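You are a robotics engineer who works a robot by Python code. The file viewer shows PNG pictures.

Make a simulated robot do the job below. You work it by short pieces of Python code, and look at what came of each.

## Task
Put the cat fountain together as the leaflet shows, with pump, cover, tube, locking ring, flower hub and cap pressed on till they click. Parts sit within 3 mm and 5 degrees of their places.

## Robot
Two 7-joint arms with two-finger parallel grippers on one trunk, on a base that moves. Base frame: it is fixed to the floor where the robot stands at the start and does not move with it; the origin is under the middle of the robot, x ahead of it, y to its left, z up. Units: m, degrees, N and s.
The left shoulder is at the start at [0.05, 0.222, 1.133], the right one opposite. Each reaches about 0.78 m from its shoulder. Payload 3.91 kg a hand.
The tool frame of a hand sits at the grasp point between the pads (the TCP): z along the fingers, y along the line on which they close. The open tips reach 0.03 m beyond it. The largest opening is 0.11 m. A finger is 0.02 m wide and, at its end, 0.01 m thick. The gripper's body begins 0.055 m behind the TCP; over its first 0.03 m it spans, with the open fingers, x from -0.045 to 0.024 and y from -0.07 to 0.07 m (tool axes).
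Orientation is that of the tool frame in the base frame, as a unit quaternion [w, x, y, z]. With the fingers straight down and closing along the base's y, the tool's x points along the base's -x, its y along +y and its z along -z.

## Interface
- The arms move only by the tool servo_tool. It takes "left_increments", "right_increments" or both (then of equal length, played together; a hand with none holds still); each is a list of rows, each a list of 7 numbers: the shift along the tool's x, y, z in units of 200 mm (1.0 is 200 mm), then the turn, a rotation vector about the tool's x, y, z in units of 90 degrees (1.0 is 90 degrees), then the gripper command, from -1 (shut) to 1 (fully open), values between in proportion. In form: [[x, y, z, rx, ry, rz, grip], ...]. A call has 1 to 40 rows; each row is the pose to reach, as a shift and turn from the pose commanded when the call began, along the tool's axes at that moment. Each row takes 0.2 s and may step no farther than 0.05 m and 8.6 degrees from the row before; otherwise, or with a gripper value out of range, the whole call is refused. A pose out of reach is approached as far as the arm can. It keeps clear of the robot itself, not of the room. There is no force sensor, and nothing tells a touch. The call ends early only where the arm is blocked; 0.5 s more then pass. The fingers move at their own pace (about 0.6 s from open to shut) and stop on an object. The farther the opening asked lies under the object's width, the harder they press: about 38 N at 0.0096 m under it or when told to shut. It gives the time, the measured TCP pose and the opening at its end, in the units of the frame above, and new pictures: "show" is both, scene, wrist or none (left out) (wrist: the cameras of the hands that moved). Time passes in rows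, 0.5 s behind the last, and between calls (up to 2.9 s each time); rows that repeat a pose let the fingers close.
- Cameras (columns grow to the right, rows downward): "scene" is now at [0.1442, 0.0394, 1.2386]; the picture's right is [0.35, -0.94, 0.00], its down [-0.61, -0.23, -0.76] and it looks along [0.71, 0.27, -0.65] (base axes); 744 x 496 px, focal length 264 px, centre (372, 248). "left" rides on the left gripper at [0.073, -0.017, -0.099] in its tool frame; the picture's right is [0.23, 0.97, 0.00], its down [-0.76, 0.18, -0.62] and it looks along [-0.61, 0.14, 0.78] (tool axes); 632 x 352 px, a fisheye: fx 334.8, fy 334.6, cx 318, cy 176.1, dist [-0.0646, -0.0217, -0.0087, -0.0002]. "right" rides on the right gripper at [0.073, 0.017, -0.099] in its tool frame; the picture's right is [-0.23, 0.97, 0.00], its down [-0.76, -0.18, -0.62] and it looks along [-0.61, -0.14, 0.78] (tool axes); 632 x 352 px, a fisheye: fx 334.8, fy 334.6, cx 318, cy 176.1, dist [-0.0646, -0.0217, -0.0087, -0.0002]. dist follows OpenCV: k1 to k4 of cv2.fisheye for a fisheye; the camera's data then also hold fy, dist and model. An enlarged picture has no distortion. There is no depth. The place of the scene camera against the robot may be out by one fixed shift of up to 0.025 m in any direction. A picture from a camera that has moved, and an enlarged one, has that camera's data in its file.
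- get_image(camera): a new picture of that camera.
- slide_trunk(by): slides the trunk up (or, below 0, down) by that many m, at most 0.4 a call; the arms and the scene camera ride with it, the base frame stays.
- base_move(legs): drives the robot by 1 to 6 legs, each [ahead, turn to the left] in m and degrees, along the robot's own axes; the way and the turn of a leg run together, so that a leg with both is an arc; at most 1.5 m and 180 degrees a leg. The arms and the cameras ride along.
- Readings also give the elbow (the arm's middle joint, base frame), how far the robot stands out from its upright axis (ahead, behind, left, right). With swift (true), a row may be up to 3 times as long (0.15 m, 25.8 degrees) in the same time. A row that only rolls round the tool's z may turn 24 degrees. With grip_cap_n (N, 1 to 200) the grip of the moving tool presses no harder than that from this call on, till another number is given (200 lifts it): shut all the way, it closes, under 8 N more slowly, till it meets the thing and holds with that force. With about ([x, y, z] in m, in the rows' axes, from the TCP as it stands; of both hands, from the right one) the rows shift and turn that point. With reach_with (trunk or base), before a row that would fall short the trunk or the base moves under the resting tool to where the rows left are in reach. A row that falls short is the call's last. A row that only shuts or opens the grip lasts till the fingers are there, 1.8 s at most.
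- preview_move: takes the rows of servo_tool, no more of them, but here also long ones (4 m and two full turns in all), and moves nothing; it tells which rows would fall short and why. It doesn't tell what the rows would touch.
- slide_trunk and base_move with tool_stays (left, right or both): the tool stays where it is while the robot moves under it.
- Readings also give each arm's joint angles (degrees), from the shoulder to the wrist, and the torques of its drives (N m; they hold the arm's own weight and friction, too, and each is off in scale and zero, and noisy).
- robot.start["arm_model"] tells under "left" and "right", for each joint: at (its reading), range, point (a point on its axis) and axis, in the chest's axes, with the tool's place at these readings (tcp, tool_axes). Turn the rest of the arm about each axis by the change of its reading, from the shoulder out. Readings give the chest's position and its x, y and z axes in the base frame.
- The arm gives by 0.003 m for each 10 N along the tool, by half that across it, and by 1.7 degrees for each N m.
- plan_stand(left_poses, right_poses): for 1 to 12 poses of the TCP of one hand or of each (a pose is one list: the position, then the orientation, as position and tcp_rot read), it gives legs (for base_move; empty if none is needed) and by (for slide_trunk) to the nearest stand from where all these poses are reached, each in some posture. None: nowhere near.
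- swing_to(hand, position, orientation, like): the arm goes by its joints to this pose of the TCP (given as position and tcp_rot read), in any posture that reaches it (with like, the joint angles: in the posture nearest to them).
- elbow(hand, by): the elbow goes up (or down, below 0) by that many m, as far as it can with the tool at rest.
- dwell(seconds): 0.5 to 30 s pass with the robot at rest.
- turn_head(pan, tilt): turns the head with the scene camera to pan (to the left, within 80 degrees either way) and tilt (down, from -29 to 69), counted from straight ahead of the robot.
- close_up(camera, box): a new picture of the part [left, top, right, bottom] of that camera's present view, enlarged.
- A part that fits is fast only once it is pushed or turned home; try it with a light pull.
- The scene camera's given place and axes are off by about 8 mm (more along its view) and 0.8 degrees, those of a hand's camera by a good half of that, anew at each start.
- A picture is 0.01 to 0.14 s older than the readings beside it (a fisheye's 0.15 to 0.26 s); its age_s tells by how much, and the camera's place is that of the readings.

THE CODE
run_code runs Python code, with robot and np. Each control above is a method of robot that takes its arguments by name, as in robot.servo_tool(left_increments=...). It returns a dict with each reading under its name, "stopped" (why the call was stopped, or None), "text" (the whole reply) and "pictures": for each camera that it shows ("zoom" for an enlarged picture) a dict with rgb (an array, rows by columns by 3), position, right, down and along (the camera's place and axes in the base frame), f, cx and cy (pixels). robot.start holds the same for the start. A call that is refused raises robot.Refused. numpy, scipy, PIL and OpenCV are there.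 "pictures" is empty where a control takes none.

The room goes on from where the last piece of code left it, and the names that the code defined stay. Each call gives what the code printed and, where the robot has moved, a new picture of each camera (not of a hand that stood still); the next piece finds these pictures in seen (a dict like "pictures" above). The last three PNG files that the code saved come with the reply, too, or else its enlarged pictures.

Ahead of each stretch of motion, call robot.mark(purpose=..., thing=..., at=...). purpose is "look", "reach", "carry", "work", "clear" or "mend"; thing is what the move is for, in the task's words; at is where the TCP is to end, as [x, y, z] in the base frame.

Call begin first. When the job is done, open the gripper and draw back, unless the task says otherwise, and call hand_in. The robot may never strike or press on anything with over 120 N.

Request:
begin()

```text
The code runs in /workdir/runs/start0.
t: 0.0
left_position: [0.3601, 0.3598, 1.1371]
left_tcp_rot: [0.0, 0.0, 1.0, 0.001]
left_width: 0.11
left_joint angles: [-8.4, 123.4, 23.8, 104.3, 125.3, -93.4, 25.0]
left_joint torques: [6.29, 8.21, 6.01, -2.31, 0.04, -0.11, -0.01]
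left_elbow: [0.0939, 0.4641, 1.3009]
right_position: [0.4024, 0.0326, 1.085]
right_tcp_rot: [0.0, 0.0, 1.0, 0.0]
right_width: 0.1101
right_joint angles: [97.0, 5.5, -71.2, 85.4, 95.7, -109.9, 82.0]
right_joint torques: [12.5, -0.14, 4.51, -0.11, 0.05, -0.1, -0.03]
right_elbow: [0.3451, -0.2303, 1.1747]
trunk travel left (down, up): [-0.375, 0.107]
robot x, y, heading: [-0.003, 0.0022, 0.0]
stands out: [0.447, 0.293, 0.539, 0.294]
chest position: [0.0007, -0.0009, 1.1332]
chest axes: [[1.0, 0.0, 0.0], [0.0, 1.0, 0.0], [0.0, 0.0, 1.0]]
head pan, tilt: [20.7, 40.7]
at 0 s; pictures: scene, right, left
```

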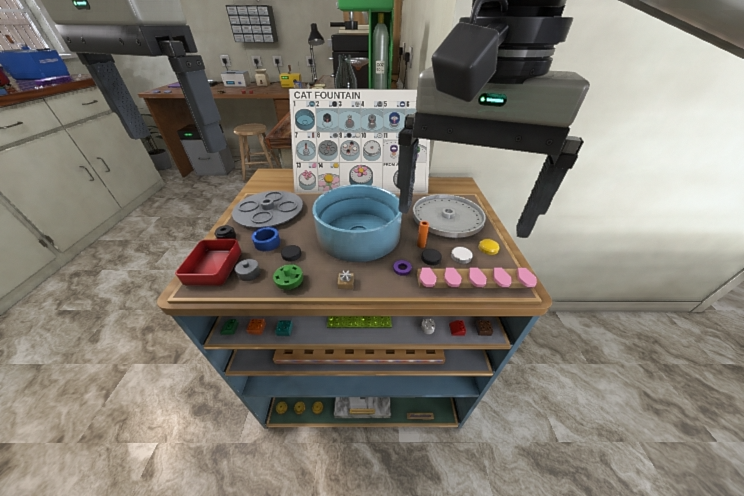

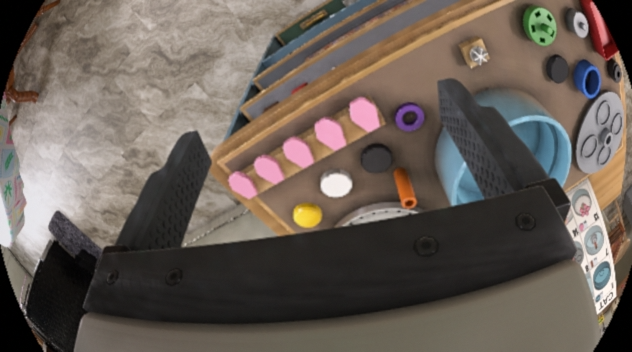

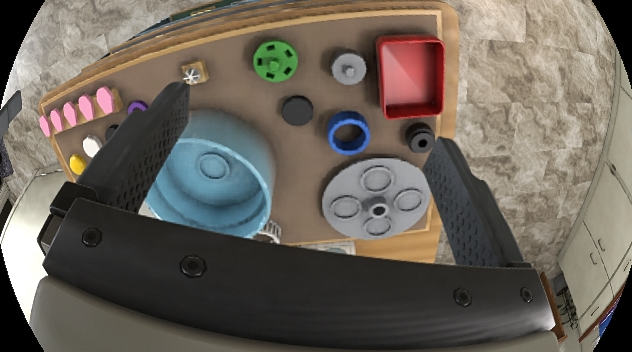

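```python
from PIL import Image
def save(p,name,scale=1):
    im=Image.fromarray(p['rgb'])
    if scale!=1: im=im.resize((int(im.width*scale),int(im.height*scale)),Image.LANCZOS)
    im.save(name)
r=robot.close_up(camera='scene',box=[285,85,435,195])
z1=r['pictures']['zoom']
print({k:v for k,v in z1.items() if k!='rgb'}, z1['rgb'].shape)
r=robot.close_up(camera='scene',box=[170,180,370,310]); z2=r['pictures']['zoom']
r=robot.close_up(camera='scene',box=[350,180,550,310]); z3=r['pictures']['zoom']
print(robot.start.keys())
print(robot.start['arm_model'])
for c,p in robot.start['pictures'].items(): print(c,{k:v for k,v in p.items() if k!='rgb'})
```

```text
{'position': array([0.1442, 0.0394, 1.2386]), 'right': array([ 0.3534, -0.9355,  0.    ]), 'down': array([-0.6099, -0.2304, -0.7582]), 'along': array([ 0.7093,  0.2679, -0.652 ]), 'f': 1190.0, 'cx': 426.1, 'cy': 735.0, 'age_s': 0.044} (496, 744, 3)
dict_keys(['stopped', 'text', 't', 'left_position', 'left_tcp_rot', 'left_width', 'left_joint angles', 'left_joint torques', 'left_elbow', 'right_position', 'right_tcp_rot', 'right_width', 'right_joint angles', 'right_joint torques', 'right_elbow', 'trunk travel left (down, up)', 'robot x, y, heading', 'stands out', 'chest position', 'chest axes', 'head pan, tilt', 'pictures', 'arm_model'])
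{'left': {'at': [-8.4, 123.38, 23.83, 104.34, 125.33, -93.38, 25.05], 'range': [[-66.0, 170.0], [-23.0, 147.0], [-147.0, 147.0], [2.0, 144.0], [-164.0, 164.0], [-115.0, 115.0], [-172.0, 172.0]], 'point': [[0.05, 0.1578, 0.0], [0.05, 0.2222, 0.0], [0.0572, 0.2968, 0.0486], [0.093, 0.4663, 0.166], [0.1827, 0.4425, 0.183], [0.3598, 0.3598, 0.1945], [0.3598, 0.3598, 0.1395]], 'axis': [[0.0, -1.0, 0.0], [0.9893, 0.0, -0.1461], [-0.0804, -0.835, -0.5443], [0.2881, 0.5033, -0.8147], [-0.9046, 0.4222, -0.0591], [-0.423, -0.9061, 0.0004], [0.0001, 0.0004, 1.0]], 'slides': [False, False, False, False, False, False, False], 'tcp': [0.3598, 0.3597, 0.0045], 'tool_axes': [[-1.0, -0.0004, 0.0001], [-0.0004, 1.0, -0.0004], [-0.0001, -0.0004, -1.0]]}, 'right': {'at': [96.99, 5.5, -71.2, 85.37, 95.74, -109.86, 82.04], 'range': [[-66.0, 170.0], [-23.0, 147.0], [-147.0, 147.0], [2.0, 144.0], [-164.0, 164.0], [-115.0, 115.0], [-172.0, 172.0]], 'point': [[0.05, -0.1578, 0.0], [0.05, -0.2222, 0.0], [0.1382, -0.2308, 0.0108], [0.345, -0.2319, 0.0427], [0.3767, -0.1495, 0.0758], [0.4022, 0.0329, 0.1423], [0.4022, 0.0329, 0.0873]], 'axis': [[0.0, -1.0, 0.0], [0.1217, 0.0, -0.9926], [0.988, -0.0959, 0.1211], [-0.1458, -0.3208, 0.9359], [0.1304, 0.9315, 0.3396], [0.9903, -0.1386, 0.0], [0.0, 0.0, -1.0]], 'slides': [False, False, False, False, False, False, False], 'tcp': [0.4022, 0.0329, -0.0477], 'tool_axes': [[-1.0, 0.0001, 0.0], [0.0001, 1.0, 0.0], [0.0, 0.0, -1.0]]}}
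scene {'position': array([0.1442, 0.0394, 1.2386]), 'right': array([ 0.3534, -0.9355,  0.    ]), 'down': array([-0.6099, -0.2304, -0.7582]), 'along': array([ 0.7093,  0.2679, -0.652 ]), 'f': 263.9, 'cx': 372.0, 'cy': 248.0, 'age_s': 0.044}
right {'position': array([0.329 , 0.0506, 1.1822]), 'right': array([ 0.2275,  0.9738, -0.002 ]), 'down': array([ 0.7617, -0.1766,  0.6234]), 'along': array([ 0.6067, -0.1434, -0.7819]), 'f': 334.8, 'cx': 318.0, 'cy': 176.1, 'fy': 334.6, 'dist': array([-0.0646, -0.0217, -0.0087, -0.0002]), 'model': 'fisheye', 'age_s': 0.16}
left {'position': array([0.2863, 0.3436, 1.2372]), 'right': array([-2.278e-01,  9.738e-01, -9.000e-04]), 'down': array([0.7608, 0.1784, 0.624 ]), 'along': array([ 0.6077,  0.1414, -0.7815]), 'f': 334.8, 'cx': 318.0, 'cy': 176.1, 'fy': 334.6, 'dist': array([-0.0646, -0.0217, -0.0087, -0.0002]), 'model': 'fisheye', 'age_s': 0.185}
at 0 s; pictures: 002_zoom.png, 003_zoom.png, 004_zoom.png
```

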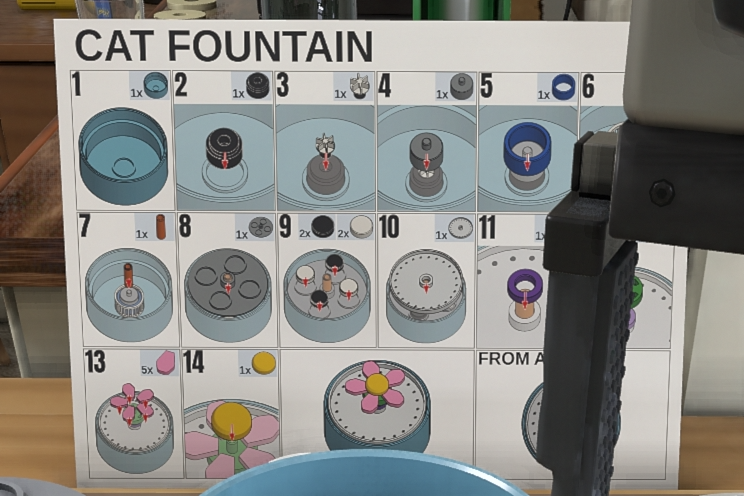

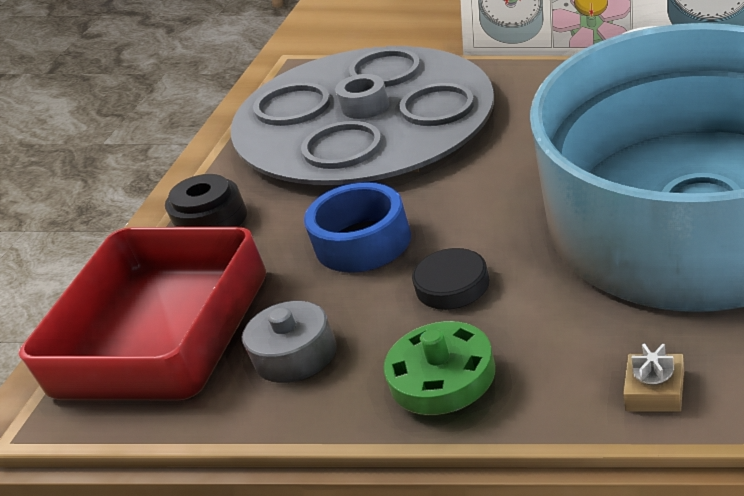

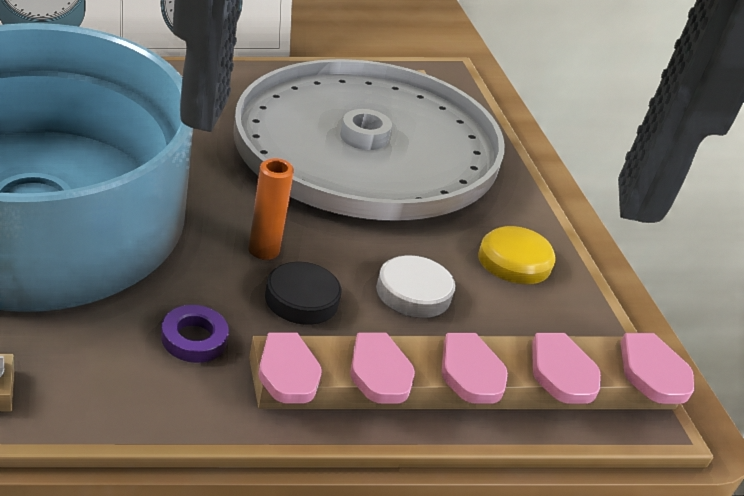

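```python
r=robot.close_up(camera='scene',box=[290,95,362,143]); za=r['pictures']['zoom']
r=robot.close_up(camera='scene',box=[340,95,412,143]); zb=r['pictures']['zoom']
r=robot.close_up(camera='scene',box=[290,130,380,190]); zc=r['pictures']['zoom']
```

```text
at 0 s; pictures: 005_zoom.png, 006_zoom.png, 007_zoom.png
```

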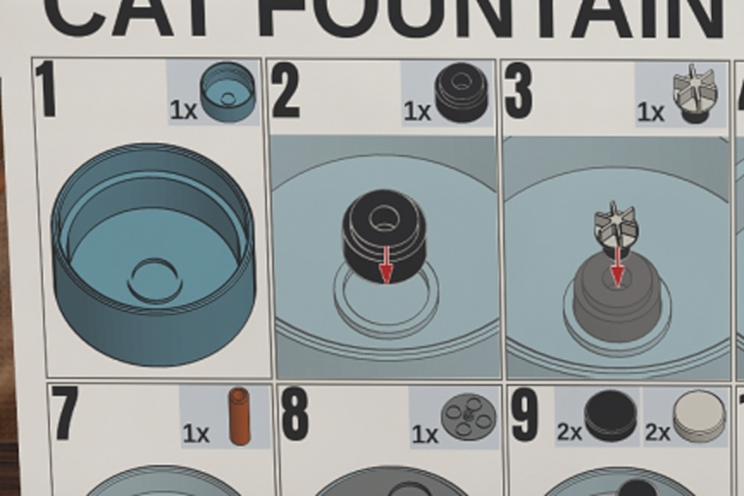

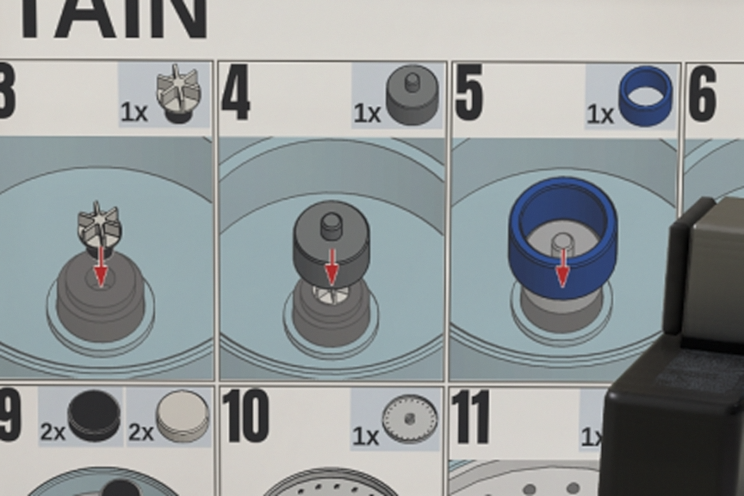

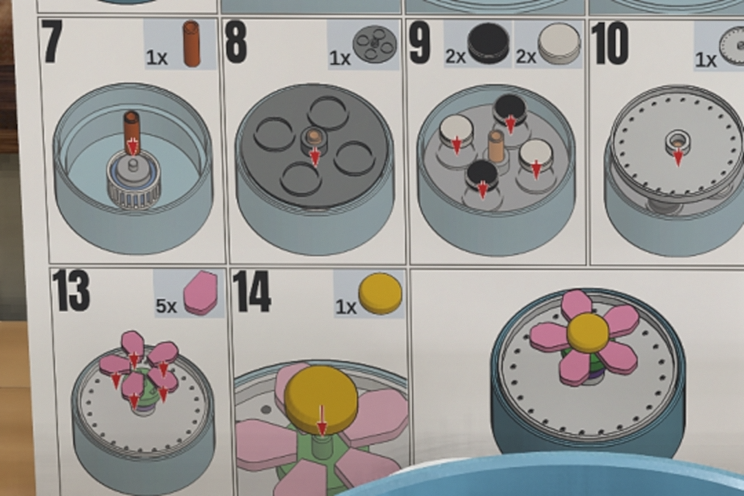

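```python
r=robot.close_up(camera='scene',box=[340,130,430,195]); zd=r['pictures']['zoom']
r=robot.close_up(camera='left',box=[130,100,350,260]); ze=r['pictures']['zoom']
r=robot.close_up(camera='right',box=[500,150,632,330]); zf=r['pictures']['zoom']
```

```text
at 0 s; pictures: 008_zoom.png, 009_zoom.png, 010_zoom.png
```

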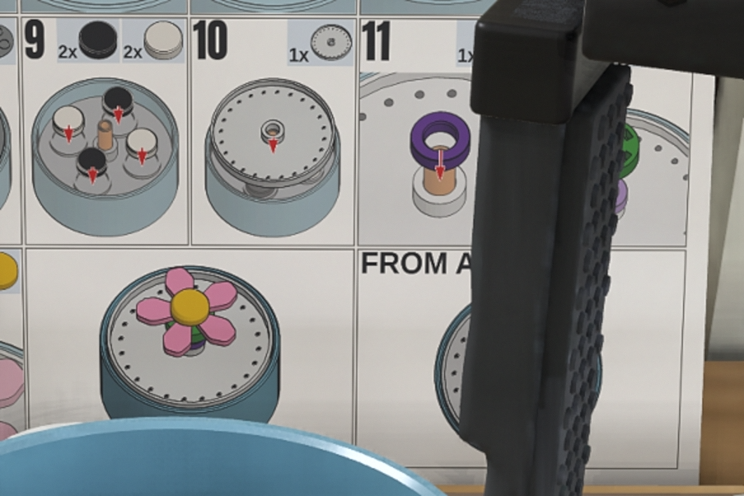

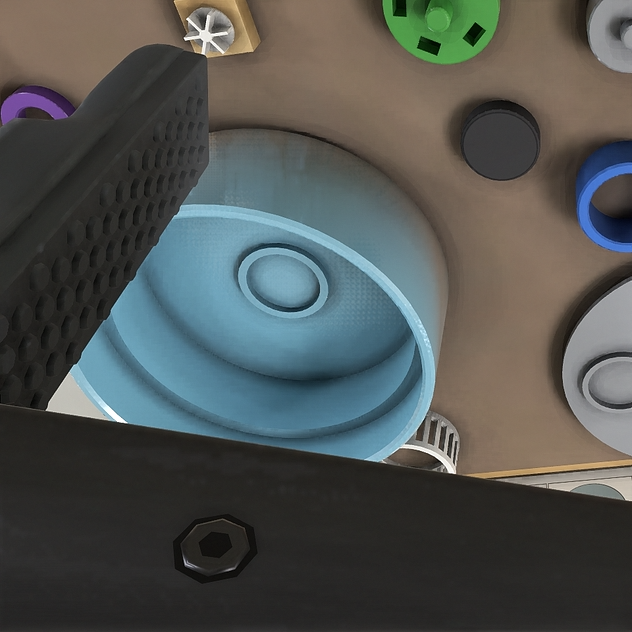

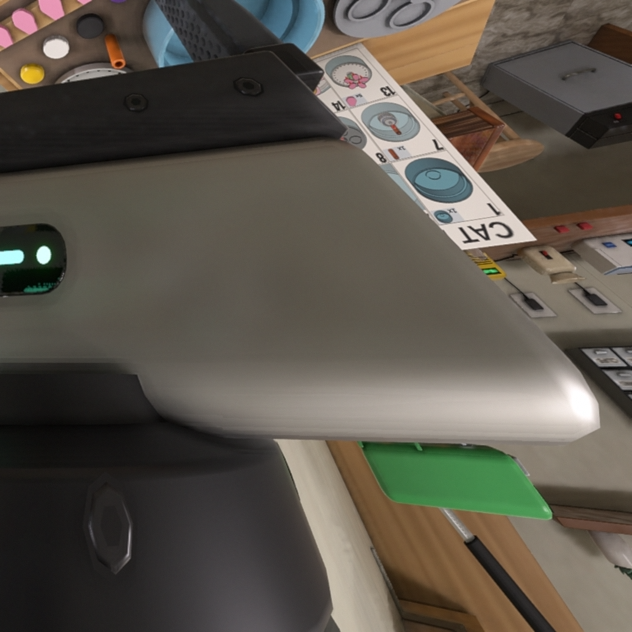

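```python
import cv2, pickle, os
from scipy.spatial.transform import Rotation as Rot
from scipy.optimize import least_squares
def ray(p,u,v):
    if p.get('model')=='fisheye':
        K=np.array([[p['f'],0,p['cx']],[0,p['fy'],p['cy']],[0,0,1]])
        xy=cv2.fisheye.undistortPoints(np.array([[[u,v]]],float),K,np.array(p['dist'],float))[0,0]
    else:
        xy=np.array([(u-p['cx'])/p['f'],(v-p['cy'])/p.get('fy',p['f'])])
    d=xy[0]*np.array(p['right'])+xy[1]*np.array(p['down'])+np.array(p['along'])
    return np.array(p['position'],float),d/np.linalg.norm(d)
def proj(p,X):
    X=np.atleast_2d(X)-p['position']
    c=np.stack([X@p['right'],X@p['down'],X@p['along']],1)
    if p.get('model')=='fisheye':
        r=np.hypot(c[:,0],c[:,1]); th=np.arctan2(r,c[:,2]); k=p['dist']
        td=th*(1+k[0]*th**2+k[1]*th**4+k[2]*th**6+k[3]*th**8)
        s=td/np.maximum(r,1e-12)
        return np.stack([p['f']*c[:,0]*s+p['cx'],p['fy']*c[:,1]*s+p['cy']],1)
    return np.stack([p['f']*c[:,0]/c[:,2]+p['cx'],p.get('fy',p['f'])*c[:,1]/c[:,2]+p['cy']],1)
def tri(*obs):
    A=np.zeros((3,3));b=np.zeros(3);rs=[]
    for p,u,v in obs:
        o,d=ray(p,u,v);M=np.eye(3)-np.outer(d,d);A+=M;b+=M@o;rs.append((o,M))
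    X=np.linalg.solve(A,b)
    return X,[round(float(np.linalg.norm(M@(X-o)))*1000,1) for o,M in rs]
def onz(p,u,v,z):
    o,d=ray(p,u,v);return o+d*(z-o[2])/d[2]
np.set_printoptions(precision=4,suppress=True,linewidth=150)
S=robot.start['pictures']
zl1=robot.close_up(camera='left',box=[240,20,460,240])['pictures']['zoom']
zr1=robot.close_up(camera='right',box=[215,60,445,240])['pictures']['zoom']
zr2=robot.close_up(camera='right',box=[440,0,632,190])['pictures']['zoom']
for z in (zl1,zr1,zr2): print({k:v for k,v in z.items() if k!='rgb'})
```

```text
{'position': array([0.2863, 0.3436, 1.2372]), 'right': array([-0.2278,  0.9738, -0.0009]), 'down': array([0.7608, 0.1784, 0.624 ]), 'along': array([ 0.6077,  0.1414, -0.7815]), 'f': 814.4, 'cx': 214.1, 'cy': 459.9, 'age_s': 0.185}
{'position': array([0.329 , 0.0506, 1.1822]), 'right': array([ 0.2275,  0.9738, -0.002 ]), 'down': array([ 0.7617, -0.1766,  0.6234]), 'along': array([ 0.6067, -0.1434, -0.7819]), 'f': 826.7, 'cx': 279.1, 'cy': 391.9, 'age_s': 0.16}
{'position': array([0.329 , 0.0506, 1.1822]), 'right': array([ 0.2275,  0.9738, -0.002 ]), 'down': array([ 0.7617, -0.1766,  0.6234]), 'along': array([ 0.6067, -0.1434, -0.7819]), 'f': 284.3, 'cx': 22.1, 'cy': 609.6, 'age_s': 0.16}
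at 0 s; pictures: 011_zoom.png, 012_zoom.png, 013_zoom.png
```

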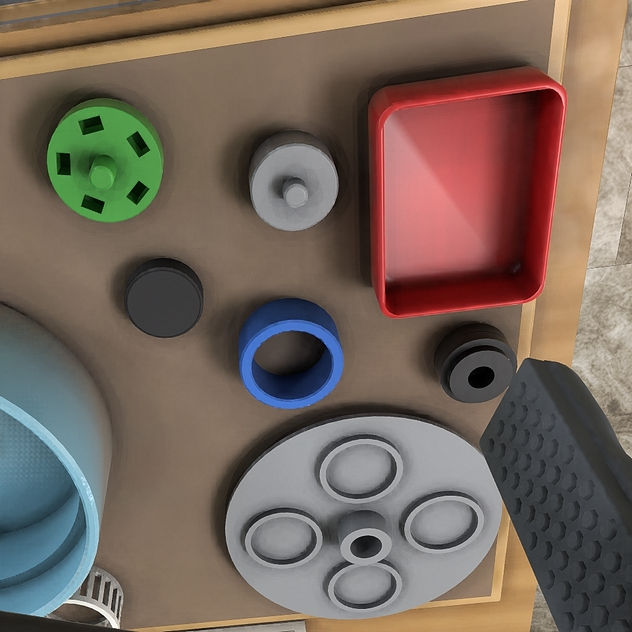

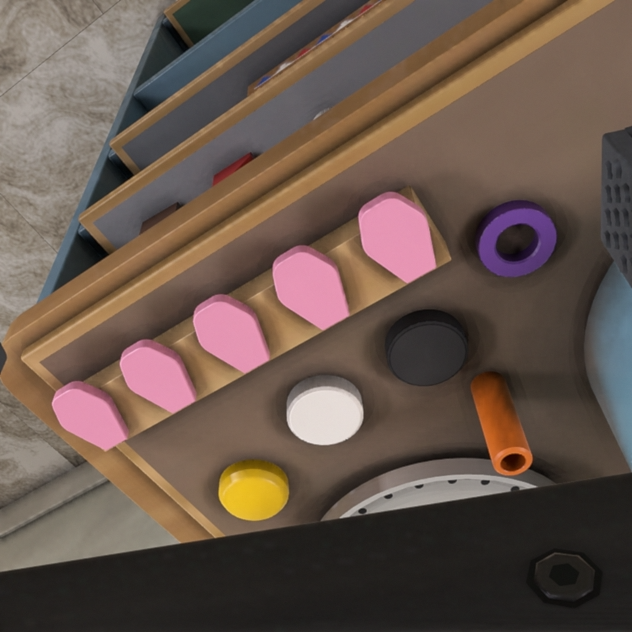

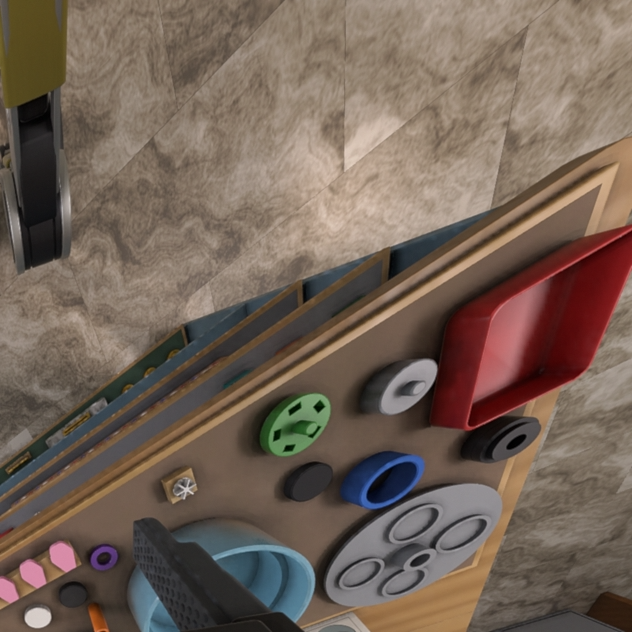

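```python
print('pump top', tri((z2,198,189),(zl1,481,377),(zr2,516,438)))
print('cover nozzle', tri((z2,281,315),(zl1,296,195),(zr2,417,386)))
print('hub pin', tri((z2,432,338),(zl1,102,176),(zr2,312,428)))
print('blackpad L', tri((z2,450,271),(zl1,165,304),(zr2,311,481)))
print('sponge top', tri((z2,353,208),(zl1,292,364),(zr2,391,480)))
print('tray hub', tri((z2,360,86),(zl1,366,546),(zr2,419,559)))
print('impeller', tri((z2,653,357),(ze,208,35),(zr2,184,488)))
print('tube top', tri((z3,276,166),(zr1,513,460)))
print('ring top', tri((z3,195,327),(zr1,517,243)))
print('black R', tri((z3,303,285),(zr1,426,353)))
print('white R', tri((z3,416,279),(zr1,324,416)))
print('yellow', tri((z3,517,246),(zr1,253,492)))
print('socket', tri((z2,703,188),(ze,283,281)))
for n,(u,v) in dict(FL=(165,305),FR=(549,305),BL=(247,193),BR=(477,193)).items(): print(n,onz(S['scene'],u,v,0.85))
```

```text
pump top (array([0.4917, 0.5443, 0.8518]), [12.2, 2.1, 13.6])
cover nozzle (array([0.4166, 0.4136, 0.854 ]), [10.5, 1.0, 11.2])
hub pin (array([0.4273, 0.3225, 0.8612]), [8.1, 0.5, 8.3])
blackpad L (array([0.4961, 0.3639, 0.8369]), [9.1, 1.9, 10.8])
sponge top (array([0.508 , 0.438 , 0.8536]), [11.4, 1.5, 12.7])
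tray hub (array([0.6279, 0.5243, 0.8566]), [10.9, 1.4, 12.3])
impeller (array([0.4649, 0.2138, 0.849 ]), [7.6, 2.1, 8.9])
tube top (array([0.566 , 0.0904, 0.9462]), [1.8, 1.8])
ring top (array([0.518 , 0.1128, 0.8664]), [2.7, 2.7])
black R (array([0.5561, 0.0657, 0.8806]), [1.0, 1.0])
white R (array([0.5837, 0.0112, 0.8793]), [1.5, 1.5])
yellow (array([ 0.6192, -0.035 ,  0.8879]), [4.1, 4.1])
socket (array([0.6118, 0.2533, 0.8525]), [5.8, 5.8])
FL [0.2873 0.4929 0.85  ]
FR [ 0.5322 -0.1556  0.85  ]
BL [0.6705 0.6365 0.85  ]
BR [ 0.9128 -0.0049  0.85  ]
at 0 s; pictures: none, as the robot has not moved
```

```python
import time
def cu(cam,box):
    r=robot.close_up(camera=cam,box=[float(b) for b in box]); p=r['pictures']['zoom']; p['cam']=cam
    return p
r=robot.get_image(camera='left'); print(r.keys()); print(r['text'])
fl1=cu('left',[130,65,220,155]); fl2=cu('left',[405,120,495,210])
fs=cu('scene',[380,170,560,260])
print(robot.servo_tool.__doc__)
```

```text
dict_keys(['stopped', 'text', 'taken', 'pictures'])
taken
None
at 0 s; pictures: 015_zoom.png, 016_zoom.png, 017_zoom.png
```

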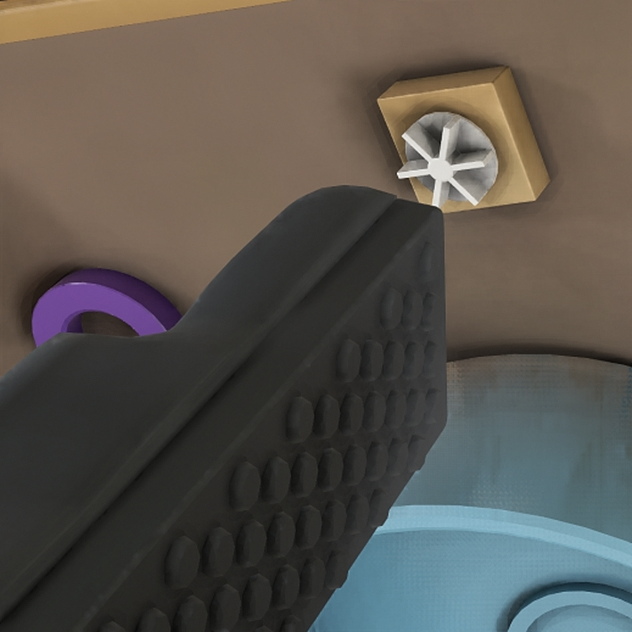

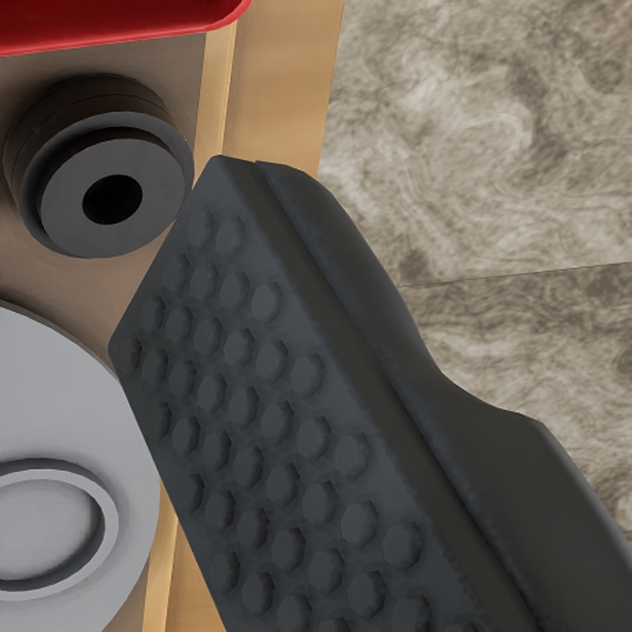

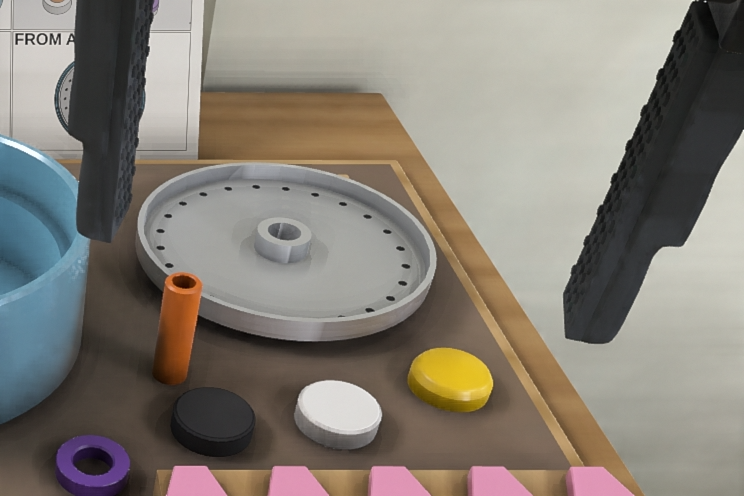

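```python
def show(p,name,gamma=1.0,pts=None,curves=None,scale=1.0,crop=None):
    im=p['rgb'].astype(np.float32)/255
    im=(np.clip(im,0,1)**gamma*255).astype(np.uint8)
    x0=y0=0
    if crop is not None:
        x0,y0,x1,y1=crop; im=im[y0:y1,x0:x1]
    if scale!=1: im=cv2.resize(im,None,fx=scale,fy=scale,interpolation=cv2.INTER_CUBIC)
    im=np.ascontiguousarray(im)
    T=lambda uv:(np.asarray(uv)-[x0,y0]+0.5)*scale-0.5
    for c in (curves or []):
        col=(255,0,0)
        if isinstance(c,tuple): c,col=c
        uv=T(c)
        if np.all(np.abs(uv)<1e5): cv2.polylines(im,[np.round(uv*16).astype(np.int32)],False,col,1,cv2.LINE_AA,4)
    if pts is not None:
        for q in pts:
            q=T(q); cv2.circle(im,(int(round(q[0]*16)),int(round(q[1]*16))),24,(0,255,0),-1,cv2.LINE_AA,4)
    if name: Image.fromarray(im).save(name)
    return im
fr1=cu('right',[150,115,240,205]); fr2=cu('right',[410,62,500,152])
fs2=cu('scene',[110,105,240,170])
show(fr1,'a.png',0.6);show(fr2,'b.png',0.6);show(fs2,'c.png',0.6)
```

```text
at 0 s; pictures: a.png, b.png, c.png
```

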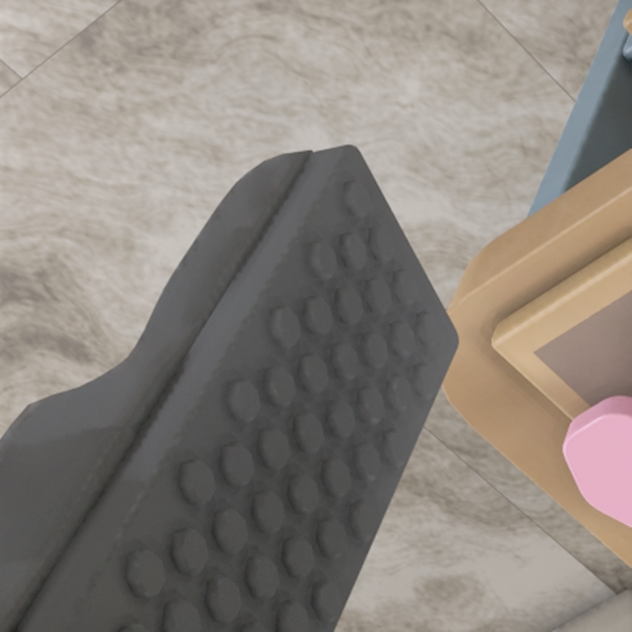

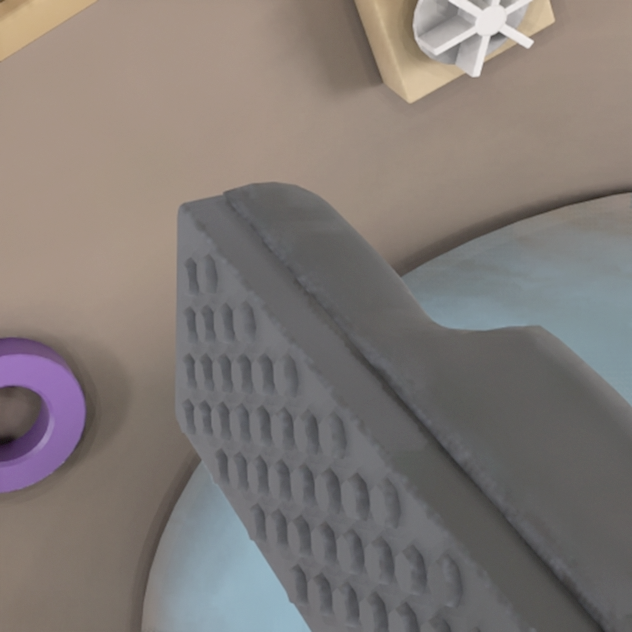

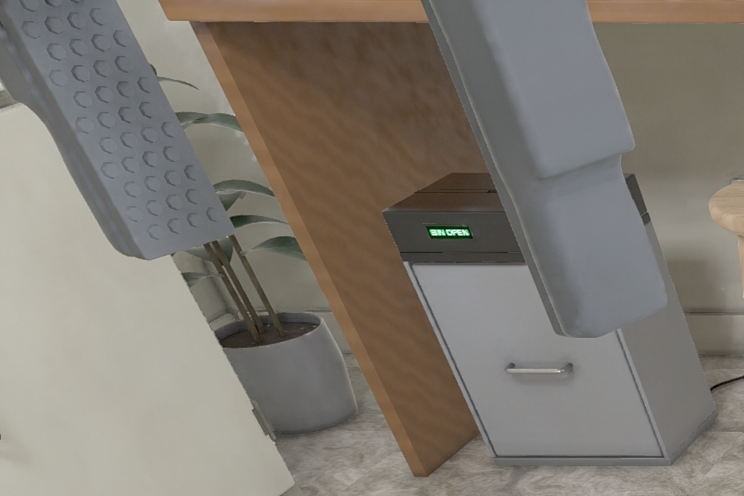

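```python
def q2R(q): return Rot.from_quat([q[1],q[2],q[3],q[0]]).as_matrix()
def R2q(R):
    q=Rot.from_matrix(R).as_quat(); return np.array([q[3],q[0],q[1],q[2]])
st0=robot.start
for z in (z1,z2,z3,za,zb,zc,zd): z['cam']='scene'
for z in (ze,zl1): z['cam']='left'
for z in (zf,zr1,zr2): z['cam']='right'
for c in S: S[c]['cam']=c
def corr(p,c):
    # c: 6 numbers (shift in camera axes, rotvec in camera axes)
    R=np.stack([p['right'],p['down'],p['along']],1).astype(float)
    u,_,vt=np.linalg.svd(R); R=u@vt
    q=dict(p); q['position']=np.array(p['position'])+R@c[:3]
    R2=R@Rot.from_rotvec(c[3:6]).as_matrix()
    q['right'],q['down'],q['along']=R2.T
    return q
TL=(np.array(st0['left_position']),q2R(st0['left_tcp_rot'])); TR=(np.array(st0['right_position']),q2R(st0['right_tcp_rot']))
PT={'pump':[(z2,198,189),(zl1,481,377),(zr2,516,438),(fl2,112,199)],
'cover':[(z2,281,315),(zl1,296,195),(zr2,417,386)],
'hub':[(z2,432,338),(zl1,102,176),(zr2,312,428)],
'padL':[(z2,450,271),(zl1,165,304),(zr2,311,481)],
'sponge':[(z2,353,208),(zl1,292,364),(zr2,391,480)],
'tray':[(z2,360,86),(zl1,366,546),(zr2,419,559)],
'imp':[(z2,653,357),(fl1,441,170),(fr2,490,19)],
'tube':[(z3,276,166),(zr1,513,460)],
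'ring':[(z3,195,327),(zr1,517,243)],
'padR':[(z3,303,285),(zr1,426,353)],
'white':[(z3,416,279),(zr1,324,416)],
'cap':[(z3,517,246),(zr1,253,492)],
'socket':[(z2,703,188),(ze,283,281)]}
# finger corners: (picture, hand pose, sx, sy, u, v)
FC=[(fl1,TL,1,-1,443,209),(fl1,TL,-1,-1,447,421),(fl2,TL,1,1,217,154),(fl2,TL,-1,1,107,350),
    (fr1,TR,1,-1,355,145),(fr1,TR,-1,-1,460,341),(fr2,TR,1,1,179,205),(fr2,TR,-1,1,175,416),
    (fs2,TL,1,1,146,261),(fs2,TL,-1,1,236,233),(fs2,TL,1,-1,559,337),(fs,TR,1,1,110,242),(fs,TR,1,-1,566,339)]
names=list(PT)
def unpack(x):
    return {'scene':x[0:6],'left':x[6:12],'right':x[12:18]},x[18:21],{n:x[21+3*i:24+3*i] for i,n in enumerate(names)}
def res(x,verbose=False):
    C,F,P=unpack(x); r=[]
    r+=list(C['scene'][:3]/0.015)+list(C['scene'][3:]/np.radians(0.6))
    for c in ('left','right'): r+=list(C[c][:3]/0.003)+list(C[c][3:]/np.radians(0.35))
    r+=list((F-[0.01,0.055,0.03])/[0.002,0.0005,0.001])
    for n in names:
        for p,u,v in PT[n]:
            e=(proj(corr(p,C[p['cam']]),P[n])[0]-[u,v]); r+=list(e/1.5)
            if verbose: print(n,p['cam'],e)
    for p,T,sx,sy,u,v in FC:
        X=T[0]+T[1]@(F*[sx,sy,1]); e=proj(corr(p,C[p['cam']]),X)[0]-[u,v]; r+=list(e/(2 if p['cam']!='scene' else 4))
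        if verbose: print('F',p['cam'],e)
    r.append((P['padL'][2]-P['padR'][2])/0.0005); r.append((P['padL'][2]-P['white'][2])/0.0005)
    return np.array(r)
x0=np.concatenate([np.zeros(18),[0.01,0.055,0.03]]+[tri(*PT[n])[0] for n in names])
sol=least_squares(res,x0,x_scale=0.001,loss='soft_l1'); res(sol.x,True)
C,F,P=unpack(sol.x)
for c in C: print(c,C[c][:3]*1000,np.degrees(C[c][3:]))
print(F)
for n in P: print(n,P[n])
```

```text
pump scene [ 0.6816 -0.1499]
pump left [ 0.0356 -0.2306]
pump right [0.5956 2.5407]
pump left [ 0.185  -0.3487]
cover scene [-0.0859  0.2288]
cover left [-0.0547 -0.2882]
cover right [0.4158 1.117 ]
hub scene [ 0.0581 -0.8873]
hub left [ 0.2691 -0.0751]
hub right [-1.2574 -1.3696]
padL scene [-0.1205 -0.2204]
padL left [ 0.316 -0.758]
padL right [-0.3521  1.6905]
sponge scene [-0.3335  1.6525]
sponge left [-0.4686  0.382 ]
sponge right [0.9767 1.5515]
tray scene [-0.2542 -0.3501]
tray left [ 0.0186 -0.2348]
tray right [-0.3801  0.1266]
imp scene [ 0.3199 -1.9982]
imp left [ 0.2444 -0.051 ]
imp right [-0.277  -0.3549]
tube scene [0.215  0.0681]
tube right [ 0.1861 -0.0259]
ring scene [-0.1042 -0.0381]
ring right [-0.0916  0.0092]
padR scene [0.7857 0.0744]
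padR right [ 0.662  -0.1971]
white scene [ 0.6576 -0.562 ]
white right [ 0.3786 -0.6582]
cap scene [-0.3784  0.0578]
cap right [-0.3563  0.1991]
socket scene [-1.3413  5.0206]
socket left [-0.9656  3.9042]
F left [-0.1872 -1.3008]
F left [0.4238 1.018 ]
F left [-1.6256  1.42  ]
F left [ 1.2723 -0.8502]
F right [-0.5037  1.0816]
F right [ 0.7062 -0.0731]
F right [-0.9115 -1.3074]
F right [0.7734 0.2621]
F scene [ 0.6888 -0.3955]
F scene [-0.9523 -0.3038]
F scene [-0.8418  0.3599]
F scene [2.222  2.5466]
F scene [-1.6757  0.2903]
scene [ 3.3455 14.33   18.2416] [ 0.1074  0.0409 -0.4642]
left [ 0.5991 -0.2245  7.4442] [ 0.336   0.0795 -0.2984]
right [-0.5124  3.5216  0.2466] [-0.1636  0.115   0.1201]
[0.0097 0.0558 0.0298]
pump [0.4992 0.5506 0.8364]
cover [0.4218 0.4163 0.8398]
hub [0.4321 0.3236 0.8471]
padL [0.5037 0.367  0.8212]
sponge [0.5156 0.4426 0.8382]
tray [0.6374 0.5309 0.8408]
imp [0.4713 0.2143 0.837 ]
tube [0.6428 0.0998 0.8766]
ring [0.5534 0.1196 0.8165]
padR [0.6071 0.0675 0.8212]
white [0.6381 0.0048 0.8212]
cap [ 0.6816 -0.0487  0.8293]
socket [0.6266 0.2531 0.8258]
at 0 s; pictures: none, as the robot has not moved
```

```python
def cp(p): return corr(p,C[p['cam']])
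def zoom_at(cam,base,X,half):
    u,v=proj(cp(base),X)[0]
    if cam=='scene': W,H=744,496; hx,hy=half*1.5,half
    else: W,H=632,352; hx=hy=half
    u=np.clip(u,hx,W-hx); v=np.clip(v,hy,H-hy)
    return cu(cam,[u-hx,v-hy,u+hx,v+hy])
Z0={}
for n in ['pump','cover','hub','padL','sponge','imp']:
    Z0[n]=[zoom_at('scene',S['scene'],P[n]-[0,0,0.012],25),zoom_at('left',S['left'],P[n]-[0,0,0.012],40)]
for n in ['tube','ring','padR','white','cap']:
    Z0[n]=[zoom_at('scene',S['scene'],P[n]-[0,0,0.03 if n=='tube' else 0.005],25),zoom_at('right',S['right'],P[n]-[0,0,0.03 if n=='tube' else 0.005],40)]
def mosaic(ims,cols,name):
    h=max(i.shape[0] for i in ims); w=max(i.shape[1] for i in ims)
    rows=(len(ims)+cols-1)//cols
    M=np.zeros((rows*h,cols*w,3),np.uint8)
    for k,i in enumerate(ims): M[(k//cols)*h:(k//cols)*h+i.shape[0],(k%cols)*w:(k%cols)*w+i.shape[1]]=i
    Image.fromarray(M).save(name)
mosaic([show(p,None,0.65) for n in ['pump','cover'] for p in Z0[n]],2,'a.png')
mosaic([show(p,None,0.65) for n in ['hub','sponge'] for p in Z0[n]],2,'b.png')
mosaic([show(p,None,0.8) for n in ['imp','tube'] for p in Z0[n]],2,'c.png')
```

```text
at 0 s; pictures: a.png, b.png, c.png
```

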